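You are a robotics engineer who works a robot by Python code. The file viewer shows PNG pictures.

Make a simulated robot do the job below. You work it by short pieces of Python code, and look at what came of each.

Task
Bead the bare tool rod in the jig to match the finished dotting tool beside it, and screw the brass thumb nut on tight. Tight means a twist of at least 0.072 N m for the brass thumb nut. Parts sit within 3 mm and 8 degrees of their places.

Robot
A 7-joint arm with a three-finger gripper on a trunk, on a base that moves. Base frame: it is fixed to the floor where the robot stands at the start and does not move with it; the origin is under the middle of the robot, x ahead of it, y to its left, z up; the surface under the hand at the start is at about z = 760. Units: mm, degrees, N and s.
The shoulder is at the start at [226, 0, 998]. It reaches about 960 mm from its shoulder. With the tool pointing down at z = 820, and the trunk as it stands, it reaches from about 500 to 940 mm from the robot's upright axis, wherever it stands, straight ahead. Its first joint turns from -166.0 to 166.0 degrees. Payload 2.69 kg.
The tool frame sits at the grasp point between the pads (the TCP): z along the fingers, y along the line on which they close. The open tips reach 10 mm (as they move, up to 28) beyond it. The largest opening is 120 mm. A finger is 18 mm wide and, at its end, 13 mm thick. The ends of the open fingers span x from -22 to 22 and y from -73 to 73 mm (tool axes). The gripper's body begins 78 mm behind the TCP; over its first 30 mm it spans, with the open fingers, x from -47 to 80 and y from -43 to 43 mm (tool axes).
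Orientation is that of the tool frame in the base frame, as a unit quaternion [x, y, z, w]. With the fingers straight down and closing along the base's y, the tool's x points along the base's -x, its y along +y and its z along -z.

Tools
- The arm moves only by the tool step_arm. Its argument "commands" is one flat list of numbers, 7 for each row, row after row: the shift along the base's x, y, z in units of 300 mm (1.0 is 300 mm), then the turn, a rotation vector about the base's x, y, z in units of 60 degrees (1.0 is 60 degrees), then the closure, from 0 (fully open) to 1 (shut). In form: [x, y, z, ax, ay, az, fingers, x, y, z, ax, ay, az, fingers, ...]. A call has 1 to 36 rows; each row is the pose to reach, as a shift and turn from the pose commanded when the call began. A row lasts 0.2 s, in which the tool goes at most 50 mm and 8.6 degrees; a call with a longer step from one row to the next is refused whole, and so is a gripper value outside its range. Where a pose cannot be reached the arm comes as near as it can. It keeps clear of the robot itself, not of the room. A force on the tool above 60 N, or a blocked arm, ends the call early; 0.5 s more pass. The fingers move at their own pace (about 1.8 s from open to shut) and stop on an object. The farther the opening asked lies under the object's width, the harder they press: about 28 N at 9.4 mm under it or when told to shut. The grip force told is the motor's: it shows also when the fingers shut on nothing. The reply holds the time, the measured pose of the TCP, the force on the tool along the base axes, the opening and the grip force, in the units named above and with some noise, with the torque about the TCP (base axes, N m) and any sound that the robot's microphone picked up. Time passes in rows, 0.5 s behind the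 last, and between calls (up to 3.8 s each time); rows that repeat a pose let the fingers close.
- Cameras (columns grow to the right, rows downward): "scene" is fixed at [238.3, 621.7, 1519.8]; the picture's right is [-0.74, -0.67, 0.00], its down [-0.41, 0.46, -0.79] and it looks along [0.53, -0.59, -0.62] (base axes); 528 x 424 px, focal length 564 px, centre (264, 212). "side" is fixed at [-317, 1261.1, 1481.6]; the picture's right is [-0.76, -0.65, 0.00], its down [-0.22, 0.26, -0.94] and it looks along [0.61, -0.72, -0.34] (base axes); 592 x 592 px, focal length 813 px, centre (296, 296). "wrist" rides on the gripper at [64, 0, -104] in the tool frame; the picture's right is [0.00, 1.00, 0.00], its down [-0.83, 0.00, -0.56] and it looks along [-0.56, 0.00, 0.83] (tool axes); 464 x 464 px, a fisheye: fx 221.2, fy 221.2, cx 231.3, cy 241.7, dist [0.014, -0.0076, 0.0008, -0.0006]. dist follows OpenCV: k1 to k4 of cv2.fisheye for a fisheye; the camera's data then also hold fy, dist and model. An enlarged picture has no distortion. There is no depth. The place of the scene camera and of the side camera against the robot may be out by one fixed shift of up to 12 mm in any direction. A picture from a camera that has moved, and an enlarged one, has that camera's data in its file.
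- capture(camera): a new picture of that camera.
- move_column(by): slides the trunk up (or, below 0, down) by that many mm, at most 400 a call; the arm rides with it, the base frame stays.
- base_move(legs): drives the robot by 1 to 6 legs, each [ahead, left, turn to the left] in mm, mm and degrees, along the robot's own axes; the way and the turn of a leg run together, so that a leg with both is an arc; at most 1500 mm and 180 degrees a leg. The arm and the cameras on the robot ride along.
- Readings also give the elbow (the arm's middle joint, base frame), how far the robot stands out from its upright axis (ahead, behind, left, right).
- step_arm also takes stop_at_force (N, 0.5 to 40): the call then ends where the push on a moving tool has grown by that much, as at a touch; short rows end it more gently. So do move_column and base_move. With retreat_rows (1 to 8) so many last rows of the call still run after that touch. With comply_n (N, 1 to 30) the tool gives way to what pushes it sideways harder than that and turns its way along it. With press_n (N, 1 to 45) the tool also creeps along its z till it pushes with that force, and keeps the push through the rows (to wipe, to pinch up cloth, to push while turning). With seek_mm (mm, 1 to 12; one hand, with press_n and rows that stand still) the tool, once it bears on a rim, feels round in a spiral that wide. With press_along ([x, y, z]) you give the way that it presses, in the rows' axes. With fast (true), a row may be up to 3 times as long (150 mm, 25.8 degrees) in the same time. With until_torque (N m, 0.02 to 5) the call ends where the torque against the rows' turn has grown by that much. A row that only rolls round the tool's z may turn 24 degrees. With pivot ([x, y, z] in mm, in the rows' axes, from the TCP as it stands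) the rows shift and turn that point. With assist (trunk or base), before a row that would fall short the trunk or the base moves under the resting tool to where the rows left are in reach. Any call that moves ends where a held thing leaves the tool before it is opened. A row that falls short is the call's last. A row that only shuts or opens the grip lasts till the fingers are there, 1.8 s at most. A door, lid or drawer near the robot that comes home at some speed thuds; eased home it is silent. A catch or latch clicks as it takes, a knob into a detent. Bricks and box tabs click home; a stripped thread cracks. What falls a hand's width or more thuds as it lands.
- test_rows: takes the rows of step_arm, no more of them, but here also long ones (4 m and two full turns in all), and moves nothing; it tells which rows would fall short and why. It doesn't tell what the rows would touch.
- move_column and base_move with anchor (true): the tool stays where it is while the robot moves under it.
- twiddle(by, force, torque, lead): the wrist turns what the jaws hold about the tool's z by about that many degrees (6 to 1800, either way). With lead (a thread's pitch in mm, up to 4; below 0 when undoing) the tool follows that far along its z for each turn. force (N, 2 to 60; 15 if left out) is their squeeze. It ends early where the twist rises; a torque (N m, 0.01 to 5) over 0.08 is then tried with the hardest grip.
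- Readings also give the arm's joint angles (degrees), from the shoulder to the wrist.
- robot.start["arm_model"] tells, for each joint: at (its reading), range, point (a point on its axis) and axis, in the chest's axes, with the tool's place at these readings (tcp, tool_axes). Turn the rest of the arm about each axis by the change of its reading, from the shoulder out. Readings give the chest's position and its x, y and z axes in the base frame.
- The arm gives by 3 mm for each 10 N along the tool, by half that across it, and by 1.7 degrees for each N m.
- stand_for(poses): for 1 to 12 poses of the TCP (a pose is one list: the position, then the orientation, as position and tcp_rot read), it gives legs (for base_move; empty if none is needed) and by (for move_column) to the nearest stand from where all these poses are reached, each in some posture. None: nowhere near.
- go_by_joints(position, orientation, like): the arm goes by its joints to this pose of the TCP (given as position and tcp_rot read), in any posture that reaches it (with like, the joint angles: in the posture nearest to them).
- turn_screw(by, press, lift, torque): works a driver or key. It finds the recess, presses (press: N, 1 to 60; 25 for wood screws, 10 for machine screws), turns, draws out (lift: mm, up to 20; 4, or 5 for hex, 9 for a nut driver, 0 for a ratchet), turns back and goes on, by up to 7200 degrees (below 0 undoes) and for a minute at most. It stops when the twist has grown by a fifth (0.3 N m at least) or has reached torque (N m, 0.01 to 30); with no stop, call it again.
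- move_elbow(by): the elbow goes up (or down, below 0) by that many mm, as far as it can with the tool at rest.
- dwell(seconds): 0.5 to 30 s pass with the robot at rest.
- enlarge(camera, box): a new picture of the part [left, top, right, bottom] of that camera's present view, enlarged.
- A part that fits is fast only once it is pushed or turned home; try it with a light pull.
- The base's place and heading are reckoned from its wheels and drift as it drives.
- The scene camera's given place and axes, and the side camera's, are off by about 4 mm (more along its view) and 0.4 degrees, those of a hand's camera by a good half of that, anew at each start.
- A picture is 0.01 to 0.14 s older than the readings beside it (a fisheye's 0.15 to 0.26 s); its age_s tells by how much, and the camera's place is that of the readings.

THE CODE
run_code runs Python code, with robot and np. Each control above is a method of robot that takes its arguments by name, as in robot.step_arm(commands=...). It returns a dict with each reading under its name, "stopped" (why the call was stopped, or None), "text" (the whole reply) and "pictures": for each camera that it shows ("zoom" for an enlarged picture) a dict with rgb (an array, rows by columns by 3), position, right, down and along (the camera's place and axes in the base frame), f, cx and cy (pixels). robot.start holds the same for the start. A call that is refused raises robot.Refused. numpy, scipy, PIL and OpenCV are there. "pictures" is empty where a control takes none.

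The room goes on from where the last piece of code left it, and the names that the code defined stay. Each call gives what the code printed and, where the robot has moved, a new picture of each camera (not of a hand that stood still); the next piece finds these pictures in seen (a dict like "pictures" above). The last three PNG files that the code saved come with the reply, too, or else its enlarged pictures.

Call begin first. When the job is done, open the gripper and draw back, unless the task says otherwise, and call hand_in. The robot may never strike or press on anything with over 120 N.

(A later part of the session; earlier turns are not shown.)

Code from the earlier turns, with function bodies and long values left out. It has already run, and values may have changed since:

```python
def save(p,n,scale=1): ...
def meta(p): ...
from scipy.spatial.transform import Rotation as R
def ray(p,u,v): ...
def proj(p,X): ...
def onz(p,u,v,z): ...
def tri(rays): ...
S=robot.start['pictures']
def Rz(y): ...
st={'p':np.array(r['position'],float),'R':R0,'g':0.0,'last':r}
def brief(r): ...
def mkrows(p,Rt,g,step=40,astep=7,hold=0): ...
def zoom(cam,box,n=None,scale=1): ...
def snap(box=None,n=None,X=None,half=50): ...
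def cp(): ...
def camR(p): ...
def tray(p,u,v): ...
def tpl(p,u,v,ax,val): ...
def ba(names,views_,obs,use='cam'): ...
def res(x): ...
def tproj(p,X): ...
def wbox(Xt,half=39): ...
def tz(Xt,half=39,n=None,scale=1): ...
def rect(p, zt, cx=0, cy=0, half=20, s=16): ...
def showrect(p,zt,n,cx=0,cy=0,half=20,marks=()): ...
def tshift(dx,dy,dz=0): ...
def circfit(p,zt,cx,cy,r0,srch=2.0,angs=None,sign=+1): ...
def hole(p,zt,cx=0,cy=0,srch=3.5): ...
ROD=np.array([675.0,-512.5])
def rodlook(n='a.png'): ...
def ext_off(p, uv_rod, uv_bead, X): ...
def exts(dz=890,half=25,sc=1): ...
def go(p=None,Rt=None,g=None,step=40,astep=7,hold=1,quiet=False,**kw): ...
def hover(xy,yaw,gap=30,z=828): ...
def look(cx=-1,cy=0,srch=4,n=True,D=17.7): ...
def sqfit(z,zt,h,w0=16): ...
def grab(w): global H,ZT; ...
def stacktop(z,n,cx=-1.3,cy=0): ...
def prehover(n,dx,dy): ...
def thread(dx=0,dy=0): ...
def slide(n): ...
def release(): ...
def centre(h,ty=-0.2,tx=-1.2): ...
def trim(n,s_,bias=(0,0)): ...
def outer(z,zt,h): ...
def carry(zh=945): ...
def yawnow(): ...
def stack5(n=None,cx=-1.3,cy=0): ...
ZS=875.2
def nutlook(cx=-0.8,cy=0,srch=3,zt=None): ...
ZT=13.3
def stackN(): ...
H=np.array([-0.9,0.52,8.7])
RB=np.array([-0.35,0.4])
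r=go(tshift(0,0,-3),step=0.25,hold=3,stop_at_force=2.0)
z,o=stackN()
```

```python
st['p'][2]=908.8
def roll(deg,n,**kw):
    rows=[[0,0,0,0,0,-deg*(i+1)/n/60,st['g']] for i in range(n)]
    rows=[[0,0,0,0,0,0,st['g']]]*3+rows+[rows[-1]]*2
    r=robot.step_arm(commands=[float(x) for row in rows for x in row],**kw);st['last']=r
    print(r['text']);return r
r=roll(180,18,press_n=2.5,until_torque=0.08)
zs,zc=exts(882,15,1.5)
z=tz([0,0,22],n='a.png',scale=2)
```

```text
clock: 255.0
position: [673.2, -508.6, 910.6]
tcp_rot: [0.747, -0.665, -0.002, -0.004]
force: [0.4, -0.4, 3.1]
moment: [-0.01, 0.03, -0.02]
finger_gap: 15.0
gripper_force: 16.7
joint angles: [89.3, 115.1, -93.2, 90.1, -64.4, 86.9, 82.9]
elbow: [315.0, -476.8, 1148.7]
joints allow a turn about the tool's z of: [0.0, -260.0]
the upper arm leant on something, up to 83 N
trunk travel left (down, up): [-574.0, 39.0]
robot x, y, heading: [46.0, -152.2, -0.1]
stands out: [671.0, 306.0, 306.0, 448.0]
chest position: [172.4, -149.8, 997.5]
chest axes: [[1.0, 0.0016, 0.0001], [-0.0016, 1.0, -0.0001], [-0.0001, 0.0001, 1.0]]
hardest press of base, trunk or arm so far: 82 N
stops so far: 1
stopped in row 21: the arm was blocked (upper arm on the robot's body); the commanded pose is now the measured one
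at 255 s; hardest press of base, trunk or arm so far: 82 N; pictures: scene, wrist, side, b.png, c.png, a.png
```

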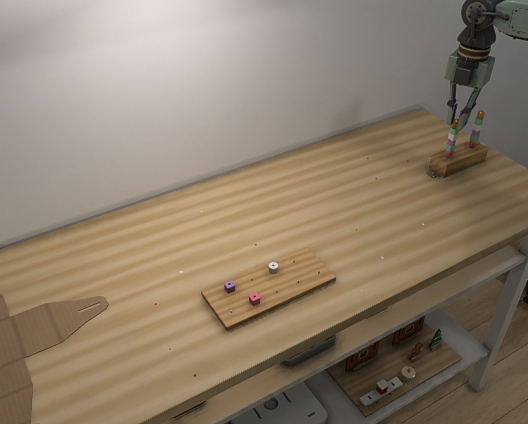

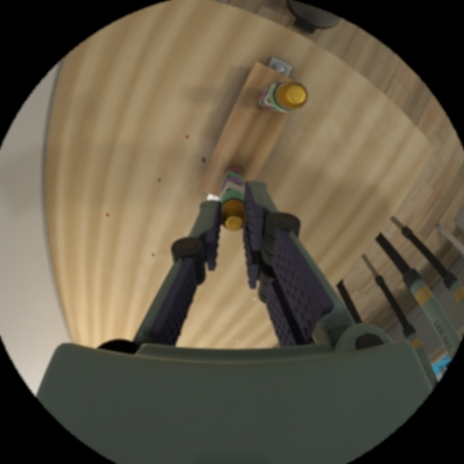

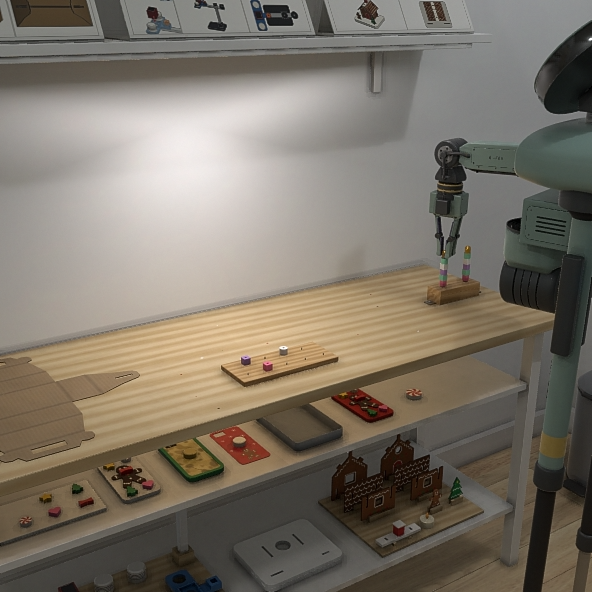

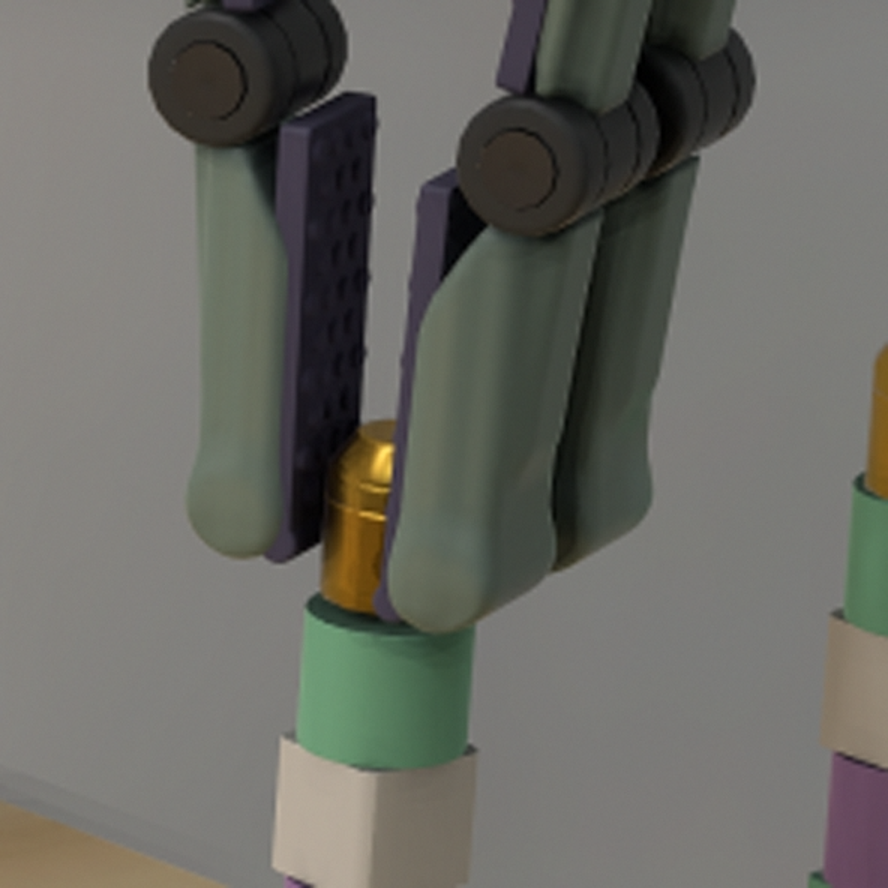

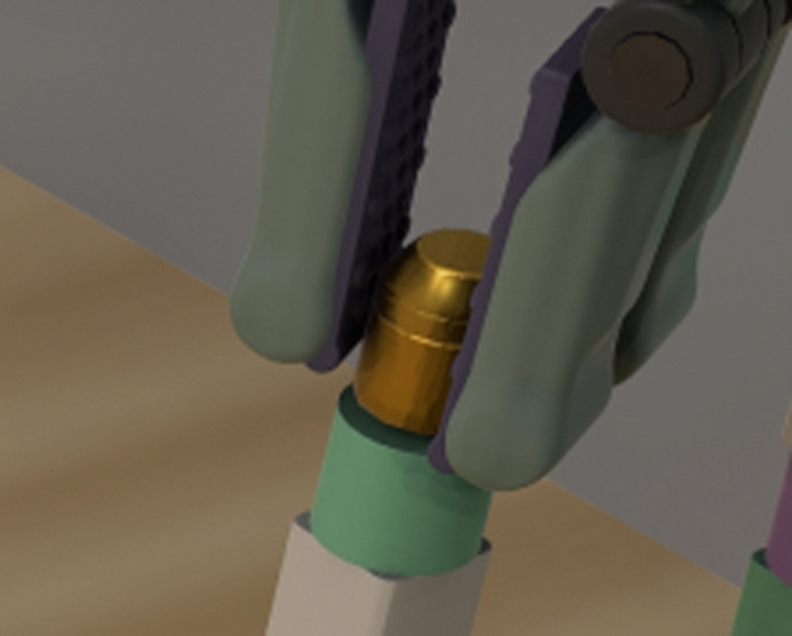

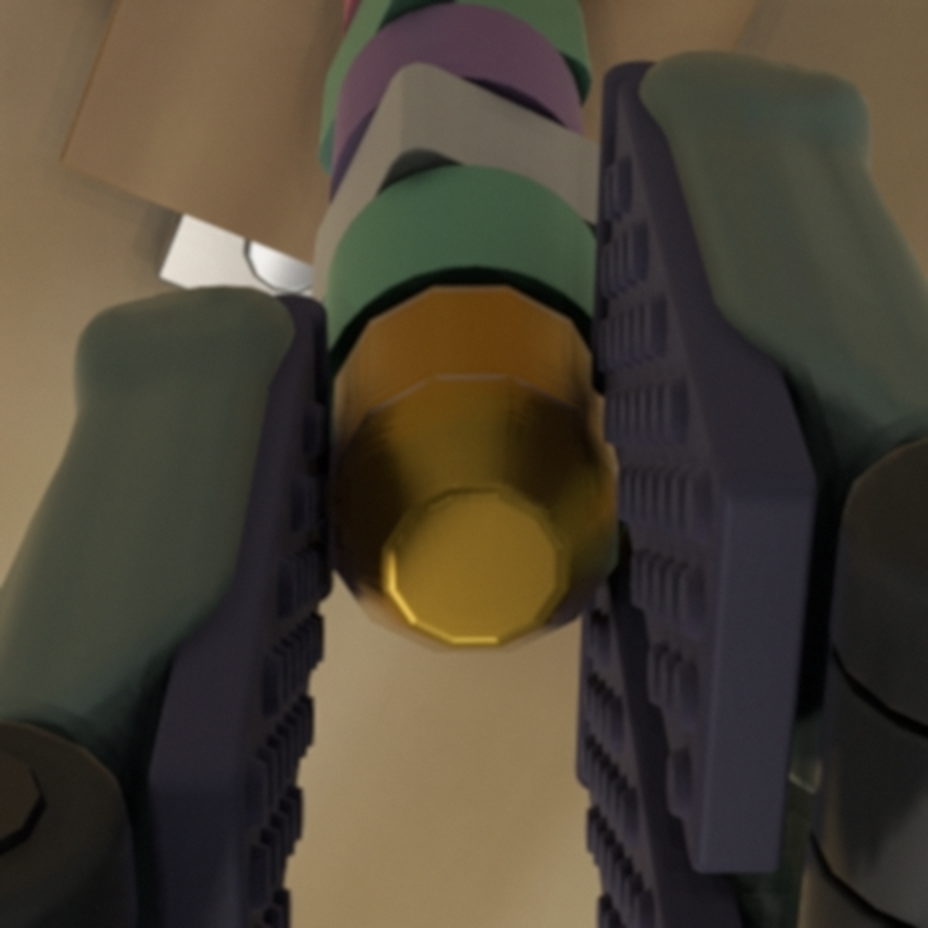

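```python
r=robot.step_arm(commands=[0,0,0,0,0,0,1-28/120]*2);print(r['text']);st['g']=1-28/120
r=robot.move_elbow(by=-60);print(r['text'])
st['last']=r;st['p']=np.array(r['position'],float)-[0,0,1.3];st['R']=R.from_quat(r['tcp_rot'])
print(yawnow())
r=go(st['p']+[0,0,55],step=10,hold=2,stop_at_force=4);print(r['text'])
zs=zoom('side',[425,235,485,295],'a.png',1.5)
```

```text
clock: 255.8
position: [673.2, -508.5, 910.2]
tcp_rot: [0.747, -0.665, -0.003, -0.004]
force: [0.7, -0.1, 0.0]
mean force: [-0.1, -0.23, -0.04]
moment: [0.01, 0.0, 0.05]
finger_gap: 27.8
gripper_force: 0.1
joint angles: [89.3, 115.1, -93.2, 90.1, -64.3, 86.9, 82.9]
elbow: [311.8, -475.7, 1146.1]
joints allow a turn about the tool's z of: [0.0, -260.0]
the upper arm leant on something, up to 60 N
trunk travel left (down, up): [-574.0, 39.0]
robot x, y, heading: [46.0, -152.2, -0.1]
stands out: [670.0, 306.0, 306.0, 448.0]
chest position: [172.4, -149.9, 997.5]
chest axes: [[1.0, 0.0016, 0.0], [-0.0016, 1.0, 0.0], [0.0, 0.0, 1.0]]
hardest press of base, trunk or arm so far: 82 N
stops so far: 1
clock: 256.9
position: [673.2, -508.6, 910.8]
tcp_rot: [0.747, -0.665, -0.001, -0.004]
force: [-0.3, -0.9, -0.3]
moment: [0.02, -0.04, -0.02]
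finger_gap: 27.8
gripper_force: 0.1
joint angles: [88.9, 105.1, -83.0, 90.0, -74.3, 96.5, 86.5]
elbow: [316.0, -494.7, 1095.2]
the upper arm leant on something, up to 40 N
trunk travel left (down, up): [-574.0, 39.0]
robot x, y, heading: [46.0, -152.2, -0.1]
stands out: [670.0, 306.0, 306.0, 448.0]
chest position: [173.3, -148.9, 995.7]
chest axes: [[1.0, 0.0016, 0.0], [-0.0016, 1.0, -0.0001], [0.0, 0.0001, 1.0]]
hardest press of base, trunk or arm so far: 82 N
stops so far: 1
96.64808494383392
t=259.6 p=[673.2, -508.4, 963.6] yaw,ry,rx=[96.81  -0.133  0.495] F=[-0.7, -0.3, 0.0] M=[0.0, -0.01, 0.02] gap=27.8 gf=0.1 stop=None mean [0.12, -0.06, -0.78] cmd [ 673.2 -508.6  964.5]
clock: 259.6
position: [673.2, -508.4, 963.6]
tcp_rot: [0.748, -0.664, -0.002, -0.004]
force: [-0.7, -0.3, 0.0]
mean force: [0.12, -0.06, -0.78]
moment: [0.0, -0.01, 0.02]
finger_gap: 27.8
gripper_force: 0.1
joint angles: [87.9, 109.2, -79.9, 85.8, -70.8, 100.7, 84.9]
elbow: [315.6, -485.0, 1117.4]
joints allow a turn about the tool's z of: [50.0, -260.0]
trunk travel left (down, up): [-574.0, 39.0]
robot x, y, heading: [46.0, -152.2, -0.1]
stands out: [670.0, 306.0, 306.0, 448.0]
chest position: [173.3, -149.0, 995.7]
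chest axes: [[1.0, 0.0016, 0.0], [-0.0016, 1.0, 0.0], [0.0, 0.0, 1.0]]
hardest press of base, trunk or arm so far: 82 N
stops so far: 1
at 260 s; hardest press of base, trunk or arm so far: 82 N; pictures: scene, wrist, side, a.png
```

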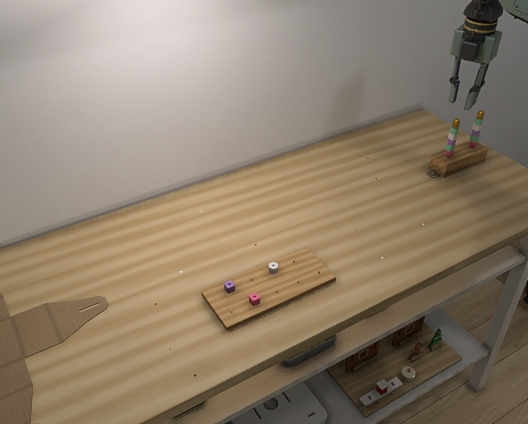

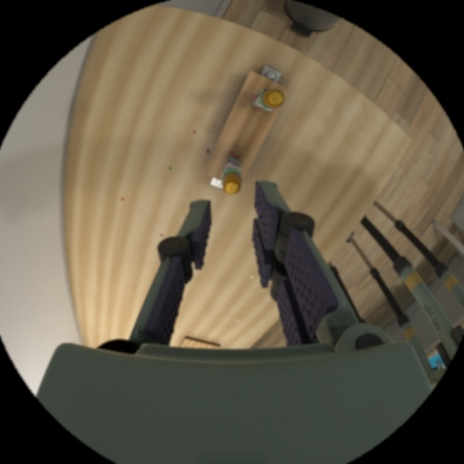

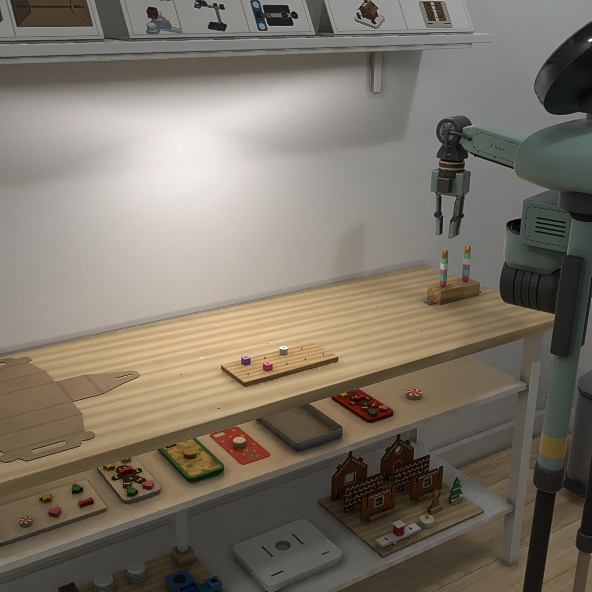

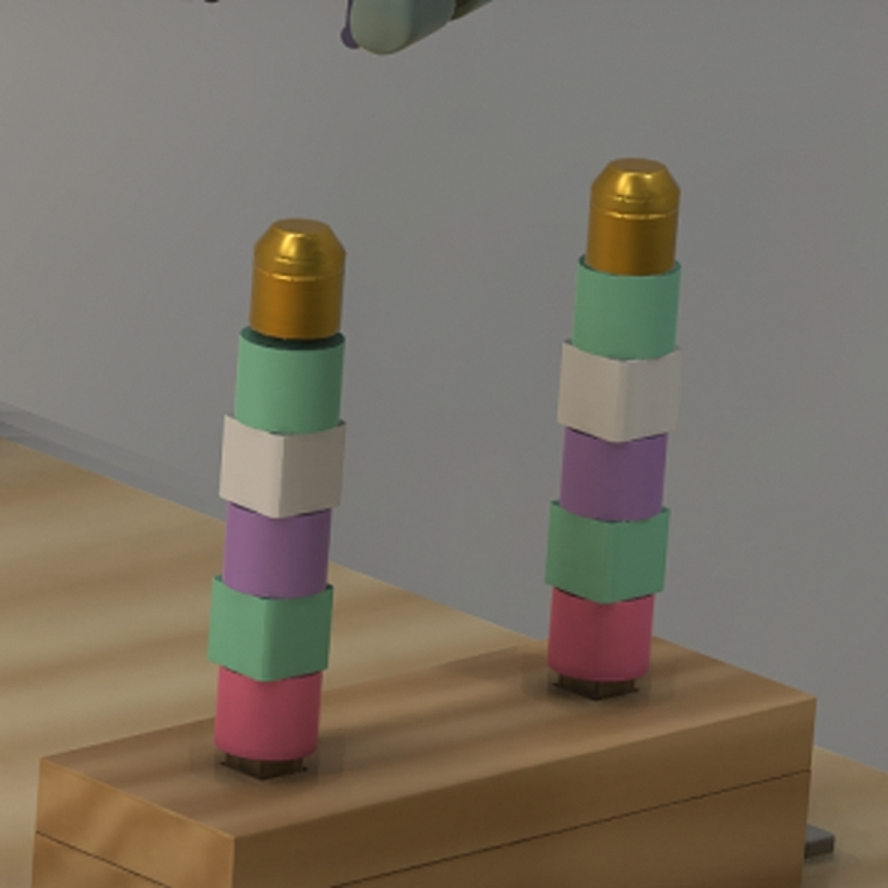

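```python
st['R']=R.from_quat(st['last']['tcp_rot'])
r=go(st['p']+[0,0,15],-200,hold=0,quiet=True)
r=go(None,-107,hold=1);print(r['joint angles'])
r=robot.base_move(legs=[[0,0,-30]],anchor=True);print(r['text']);st['last']=r
```

```text
t=265.2 p=[674.3, -509.0, 979.2] yaw,ry,rx=[-107.246   -0.345    0.112] F=[1.0, 0.6, -0.4] M=[-0.01, -0.04, 0.01] gap=27.8 gf=0.0 stop=None mean None cmd [ 673.2 -508.6  979.5]
[86.6, 106.7, -75.5, 84.7, -74.1, 105.2, -70.3]
clock: 269.9
position: [683.9, -489.6, 979.1]
tcp_rot: [0.796, 0.606, 0.002, 0.001]
force: [-0.8, 0.2, -0.2]
moment: [0.01, 0.01, -0.04]
finger_gap: 27.8
gripper_force: 0.0
joint angles: [50.9, 110.4, -76.2, 94.5, -68.1, 101.0, -54.4]
elbow: [339.5, -580.5, 1131.1]
trunk travel left (down, up): [-575.0, 39.0]
robot x, y, heading: [49.7, -149.3, -28.4]
stands out: [773.0, 306.0, 306.0, 309.0]
chest position: [157.6, -209.9, 998.2]
chest axes: [[0.881, -0.473, 0.0], [0.473, 0.881, 0.0], [0.0, 0.0, 1.0]]
hardest press of base, trunk or arm so far: 82 N
stops so far: 1
at 270 s; hardest press of base, trunk or arm so far: 82 N; pictures: scene, wrist, side
```

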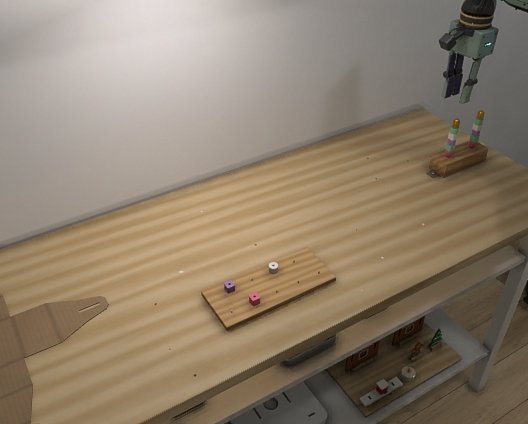

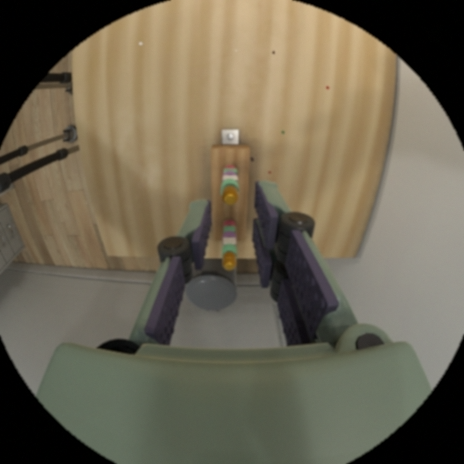

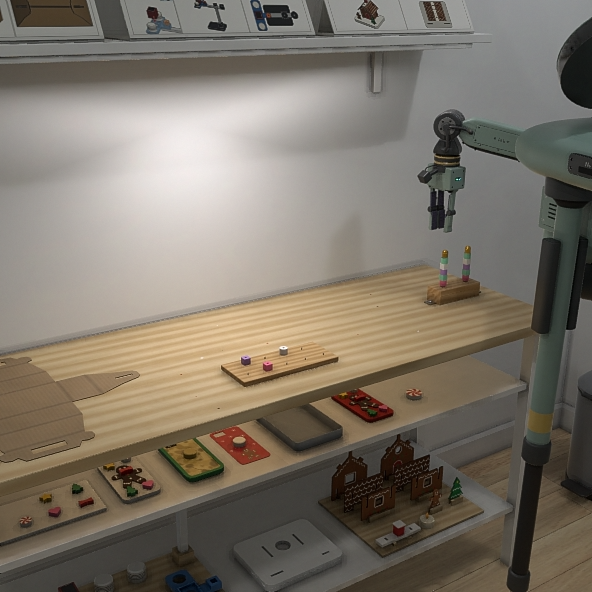

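```python
st['p']=np.array(r['position'],float)-[0,0,1.0];st['R']=R.from_quat(r['tcp_rot'])
r=go([674.3,-508.2,940],-107,step=15,hold=2);print(r['joint angles'])
def nut2(zn=894.6,cx=-0.8,cy=0,srch=4):
    zt=st['p'][2]+0.5-zn
    z=tz([0,0,zt+10],n='a.png',scale=2)
    zs_=st['p'][2]+0.5-ZS
    o=circfit(z,zs_,cx,cy,9.0,srch,sign=0,angs=np.arange(-75,76,4))
    h=circfit(z,zt,o[0],o[1],4.45,1.5,sign=0)
    showrect(z,zt,'b.png',marks=[(h[0],h[1],h[2]/2)]);print('nut top',h,'bead',o)
    return z,h,o
z,h,o=nut2()
p_,R_=st['p'].copy(),st['R']
for yw in [-197,-107]:
    r=go(None,yw,hold=1);print(r['joint angles'],[l for l in r['text'].split('\n') if 'allow' in l or 'leant' in l])
z,h,o=nut2()
```

```text
t=271.0 p=[674.4, -506.7, 941.5] yaw,ry,rx=[-106.833   -0.252    0.045] F=[0.4, 0.7, 0.5] M=[0.0, 0.03, -0.01] gap=27.8 gf=0.0 stop=None mean [0.0, 0.09, -0.4] cmd [ 674.3 -508.2  940. ]
[53.9, 107.5, -78.6, 97.8, -70.9, 98.2, -54.3]
nut top [-0.079  1.762  9.104] bead [-1.615  2.401 18.051]
t=274.1 p=[674.1, -507.5, 941.9] yaw,ry,rx=[162.752   0.13   -0.096] F=[-0.3, -0.7, 0.2] M=[0.01, 0.02, 0.02] gap=27.8 gf=0.1 stop=None mean None cmd [ 674.3 -508.2  940. ]
[54.4, 111.5, -81.9, 97.5, -67.7, 94.7, 34.5] ["joints allow a turn about the tool's z of: [140.0, -210.0]"]
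t=277.0 p=[674.3, -508.0, 940.1] yaw,ry,rx=[-107.085   -0.116    0.228] F=[-0.2, -0.3, -1.1] M=[-0.04, 0.03, 0.03] gap=27.8 gf=0.0 stop=None mean None cmd [ 674.3 -508.2  940. ]
[53.3, 105.3, -77.0, 97.6, -72.7, 100.2, -53.6] ["joints allow a turn about the tool's z of: [230.0, -120.0]"]
nut top [-0.032  2.306  8.867] bead [-1.552  1.799 17.014]
at 277 s; hardest press of base, trunk or arm so far: 82 N; pictures: scene, wrist, side, a.png, b.png
```

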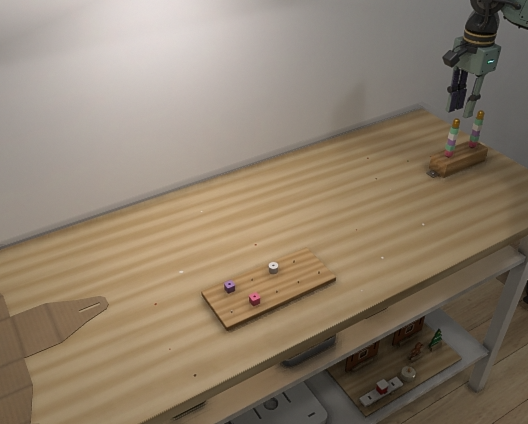

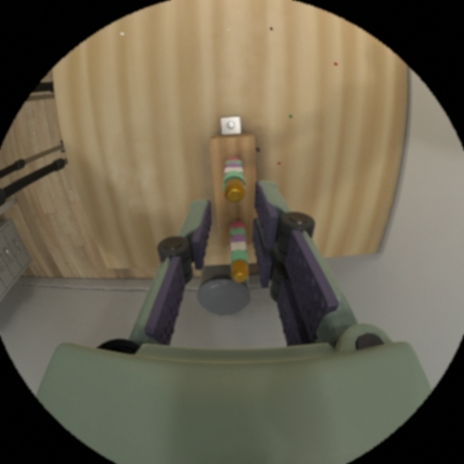

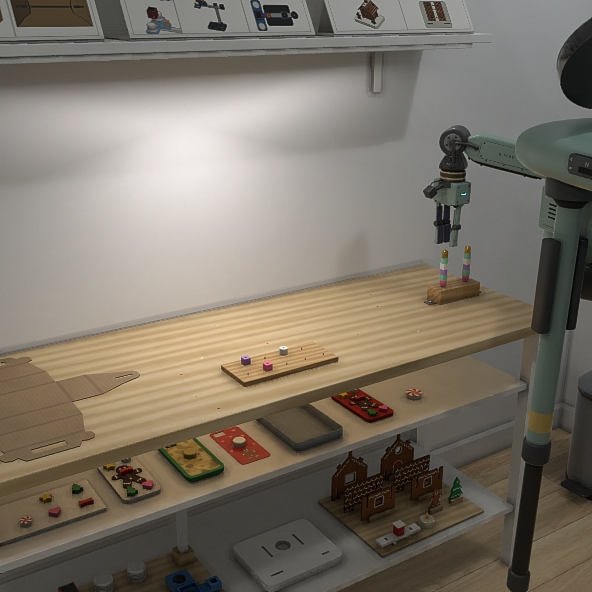

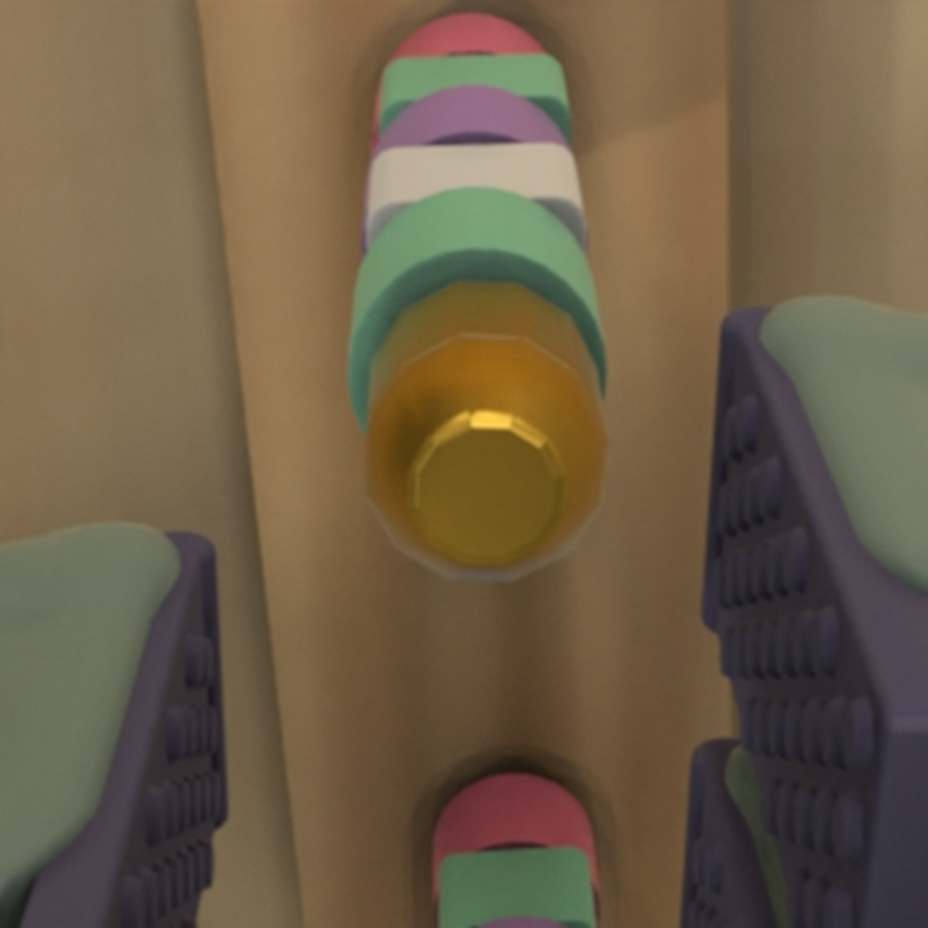

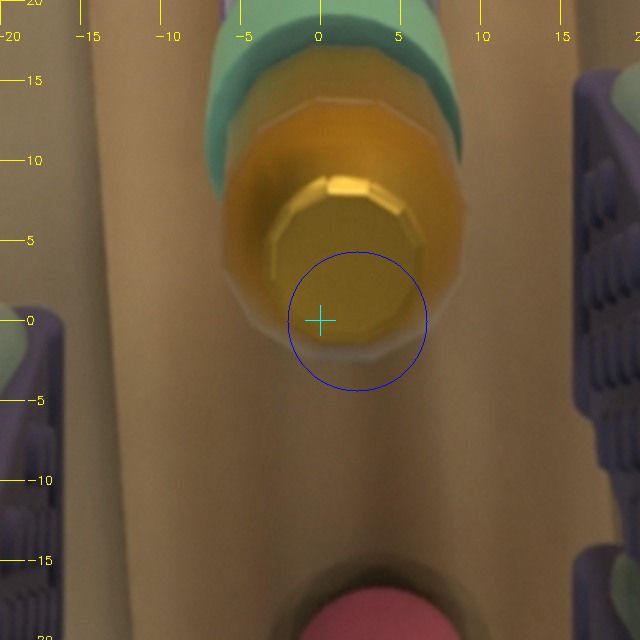

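```python
r=go(tshift(4.2,1.3,-10),hold=2)
def nut3(cx=-0.8,cy=0.0):
    zt=st['p'][2]+0.5-894.6
    z=tz([0,0,zt+8],n='a.png',scale=2)
    zs_=st['p'][2]+0.5-ZS
    o=circfit(z,zs_,cx,cy,9.0,2.0,sign=1,angs=np.arange(-60,61,3))
    h=circfit(z,zt,cx,cy,4.75,2.0,sign=0,angs=np.arange(70,291,3))
    showrect(z,zt,'b.png',marks=[(h[0],h[1],h[2]/2)]);print('nut top',h,'bead',o)
    return z,h,o
z,h,o=nut3()
r=go(tshift(0,0,907.6-st['p'][2]),step=4,hold=2,stop_at_force=3)
z,h,o=nut3()
c=proj(S['side'],np.r_[ROD+[9,-13],882]);zs=zoom('side',[c[0]-15,c[1]-15,c[0]+15,c[1]+15],'c.png',1.5)
```

```text
t=277.7 p=[677.9, -504.1, 931.7] yaw,ry,rx=[-107.246   -0.185    0.136] F=[0.7, 0.2, -0.3] M=[0.04, 0.0, -0.01] gap=27.8 gf=0.2 stop=None mean [0.02, 0.39, 0.01] cmd [ 676.771 -504.564  930.   ]
nut top [0.32  1.14  9.575] bead [ 1.472  0.719 18.033]
t=279.5 p=[676.0, -503.8, 909.5] yaw,ry,rx=[-107.246   -0.117    0.228] F=[0.1, -0.2, 0.4] M=[-0.02, -0.02, 0.02] gap=27.8 gf=0.1 stop=None mean [-0.4, -0.47, 0.09] cmd [ 676.771 -504.564  907.6  ]
nut top [-0.637  0.441  9.915] bead [ 0.665  0.115 18.13 ]
at 280 s; hardest press of base, trunk or arm so far: 82 N; pictures: scene, wrist, side, a.png, b.png, c.png
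```

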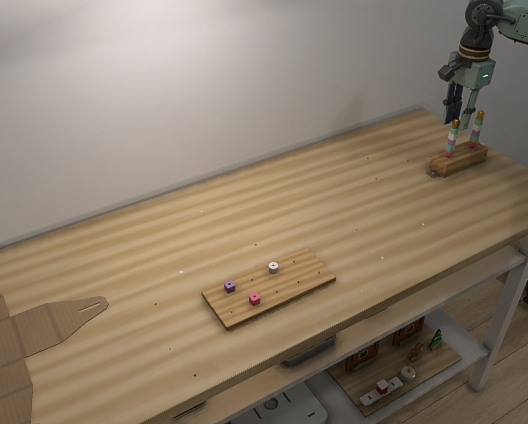

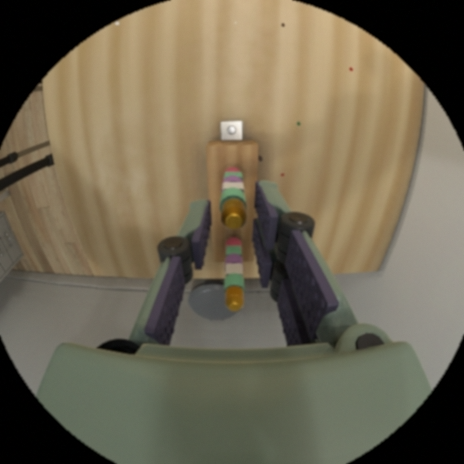

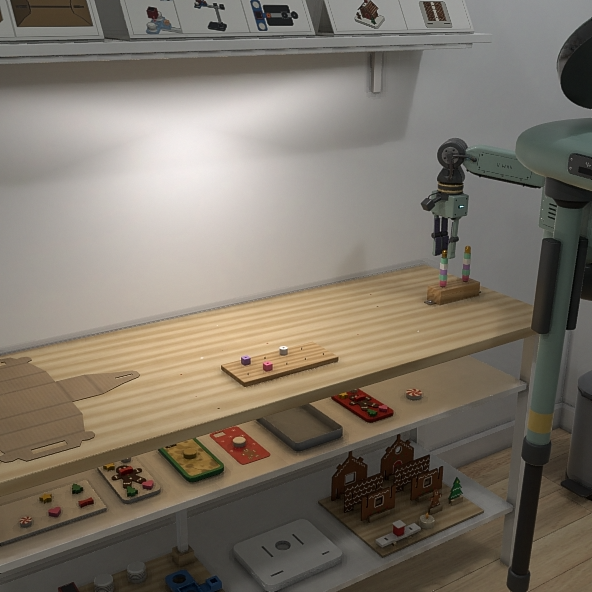

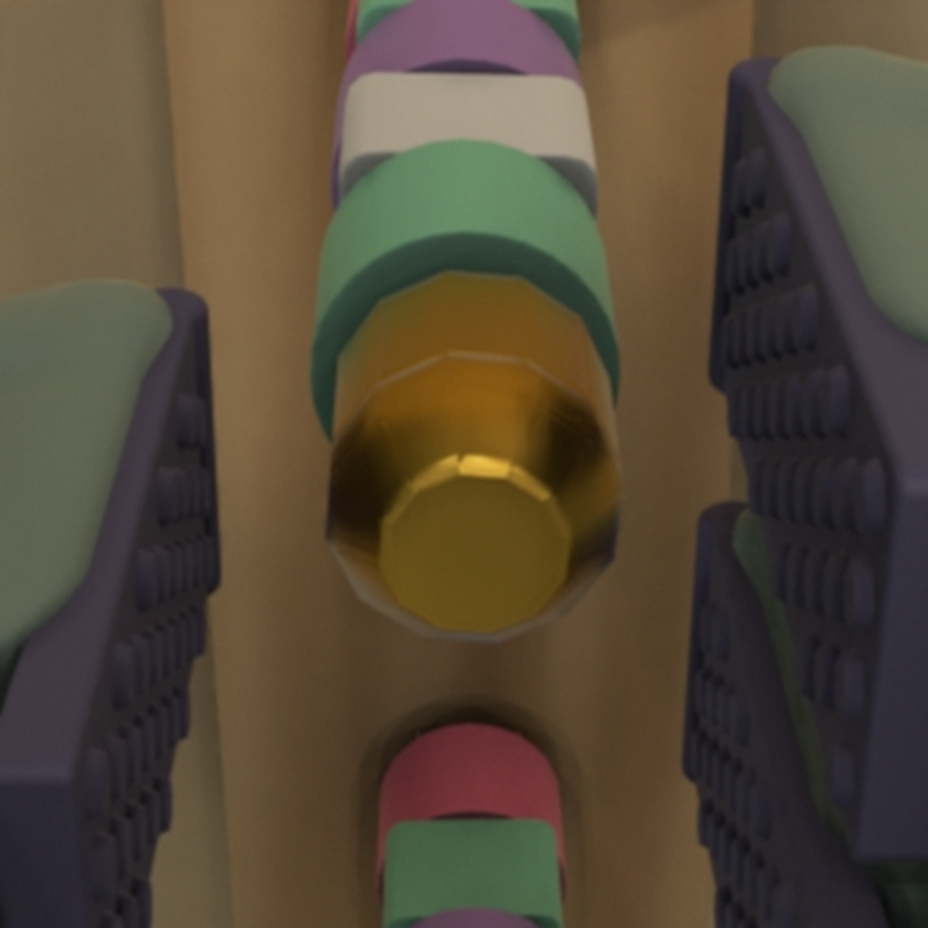

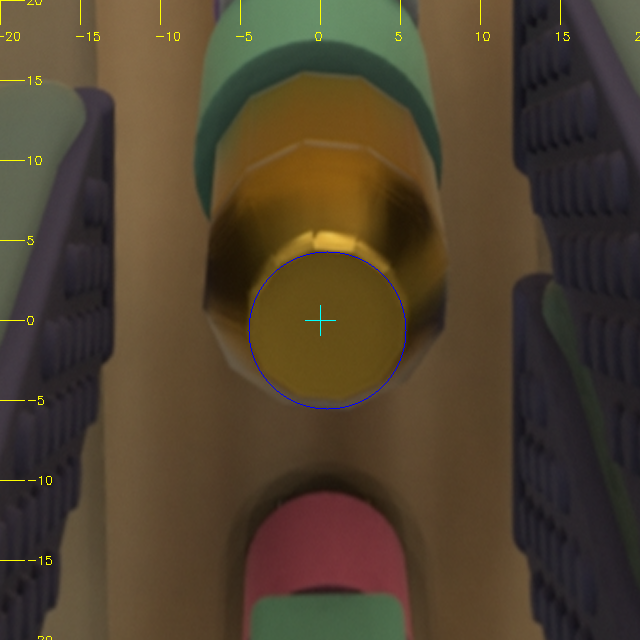

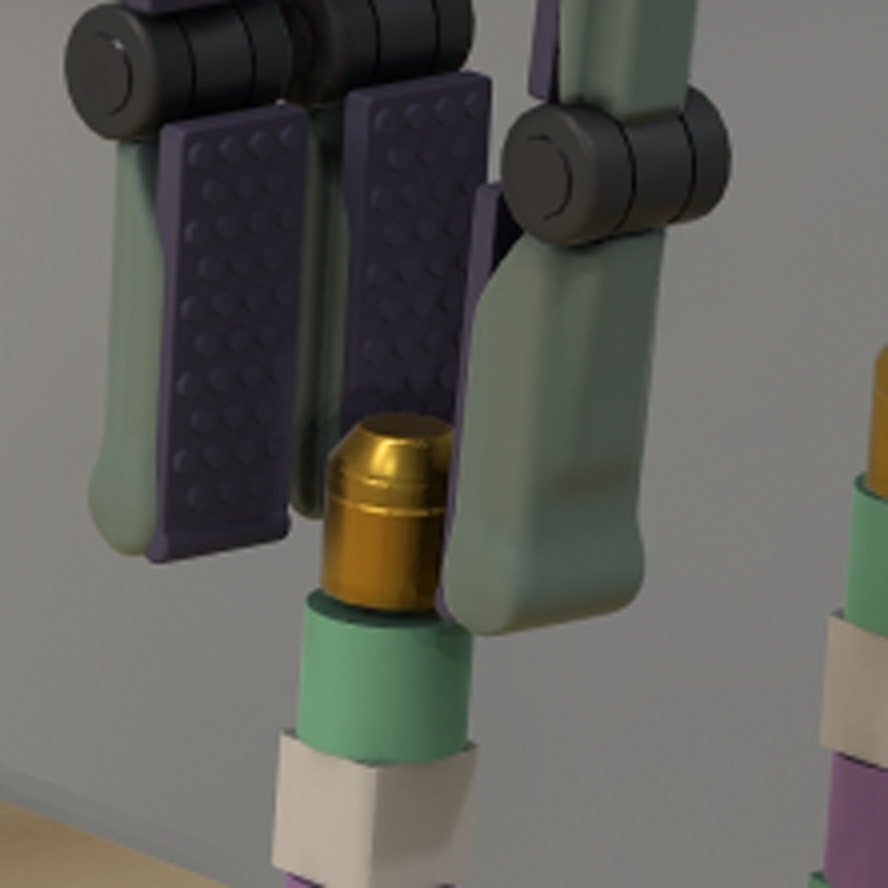

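```python
r=go(tshift(0.8,0.2,1.4),hold=2)
z,h,o=nut3(0,0.3)
r=robot.twiddle(by=540,force=15,torque=0.06,lead=0.7);print(r['text']);st['last']=r
zs=zoom('side',[c[0]-15,c[1]-15,c[0]+15,c[1]+15],'c.png',1.5)
z=tz([0,0,22],n='a.png',scale=2)
```

```text
t=280.2 p=[678.6, -503.1, 910.0] yaw,ry,rx=[-107.246   -0.117    0.228] F=[0.2, 0.0, 0.3] M=[-0.01, -0.01, 0.04] gap=27.8 gf=0.0 stop=None mean [-0.01, 0.36, 0.0] cmd [ 677.196 -503.857  909.   ]
nut top [-1.896 -0.129  9.981] bead [-0.501 -0.44  18.132]
clock: 306.7
position: [678.6, -502.8, 908.3]
tcp_rot: [-0.594, 0.804, -0.001, 0.004]
force: [0.2, 0.7, -0.8]
mean force: [0.27, 0.04, -0.2]
moment: [0.03, -0.05, 0.0]
finger_gap: 24.5
gripper_force: 0.0
joint angles: [54.2, 123.0, -95.8, 99.9, -57.9, 79.2, 119.9]
elbow: [325.2, -554.8, 1188.9]
trunk travel left (down, up): [-574.0, 39.0]
robot x, y, heading: [49.7, -149.3, -28.4]
stands out: [773.0, 306.0, 306.0, 306.0]
chest position: [159.1, -209.0, 996.7]
chest axes: [[0.881, -0.4731, 0.0], [0.4731, 0.881, 0.0], [0.0, 0.0, 1.0]]
hardest press of base, trunk or arm so far: 82 N
stops so far: 1
fingers rolled: 540.0
strokes: 4
at 307 s; hardest press of base, trunk or arm so far: 82 N; pictures: scene, wrist, side, b.png, c.png, a.png
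```

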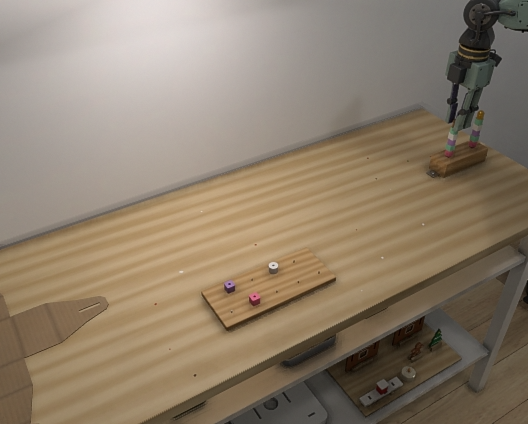

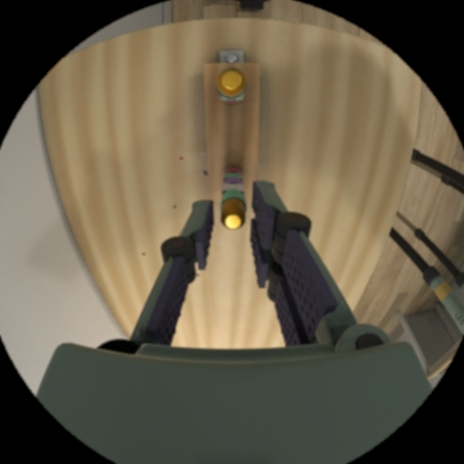

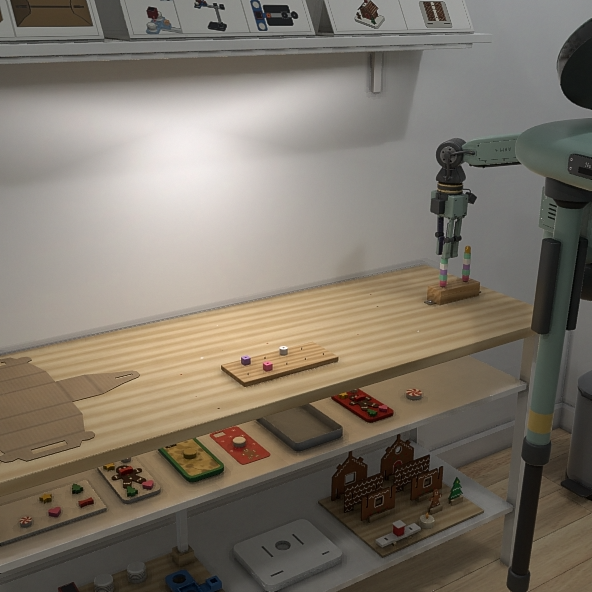

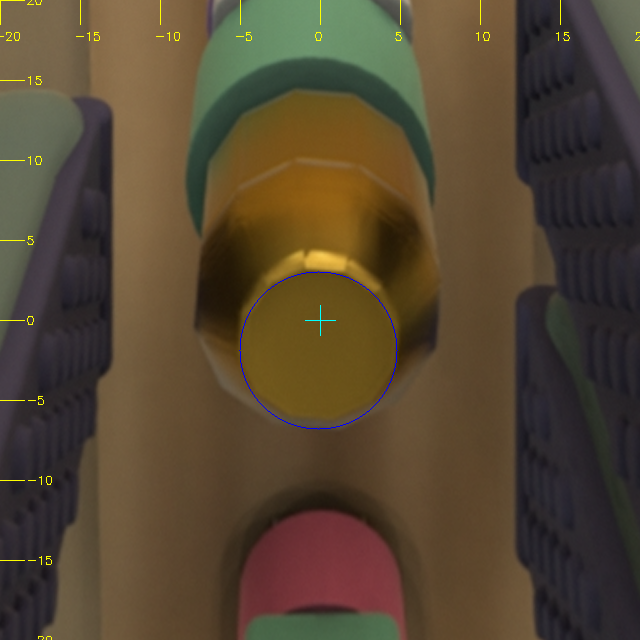

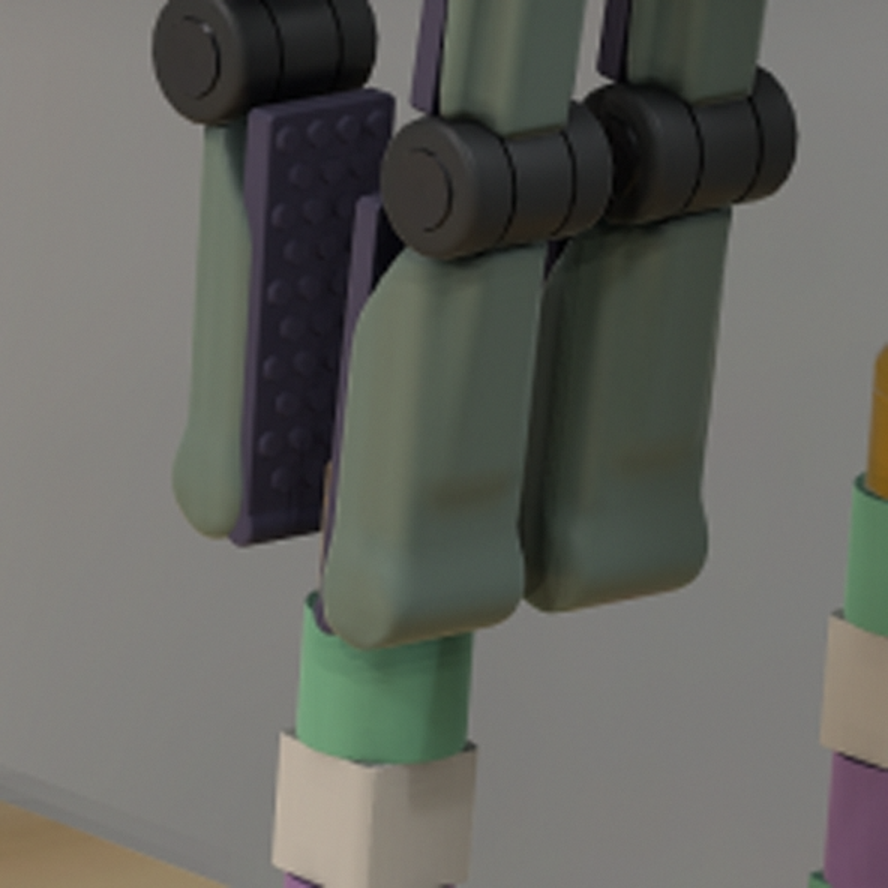

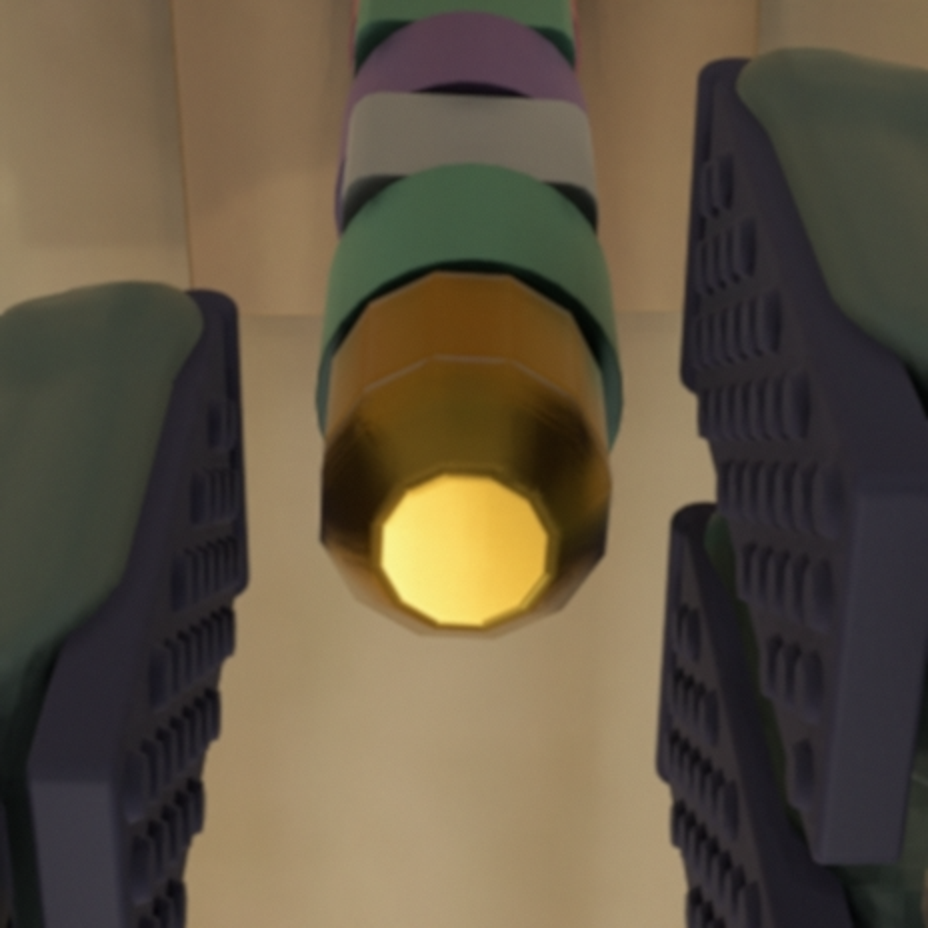

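```python
st['g']=1-26/120;st['p'][2]-=1.05;st['R']=Rz(-287)
r=go(None,-197,hold=0,quiet=True);r=go(None,-107,hold=2);print(r['joint angles'])
zs=zoom('side',[c[0]-15,c[1]-15,c[0]+15,c[1]+15],'c.png',1.5)
z,h,o=nut3(-0.8,0)
```

```text
t=312.7 p=[679.1, -502.4, 908.4] yaw,ry,rx=[-107.246    0.16     0.024] F=[-0.1, -0.1, -0.9] M=[-0.01, 0.01, 0.01] gap=25.9 gf=0.0 stop=None mean [-0.29, -0.28, -0.41] cmd [ 677.196 -503.857  907.95 ]
[52.5, 101.9, -78.5, 99.4, -76.1, 99.3, -51.8]
nut top [-2.061 -0.715 10.008] bead [-1.34  -0.938 18.115]
at 313 s; hardest press of base, trunk or arm so far: 82 N; pictures: scene, wrist, side, c.png, a.png, b.png
```

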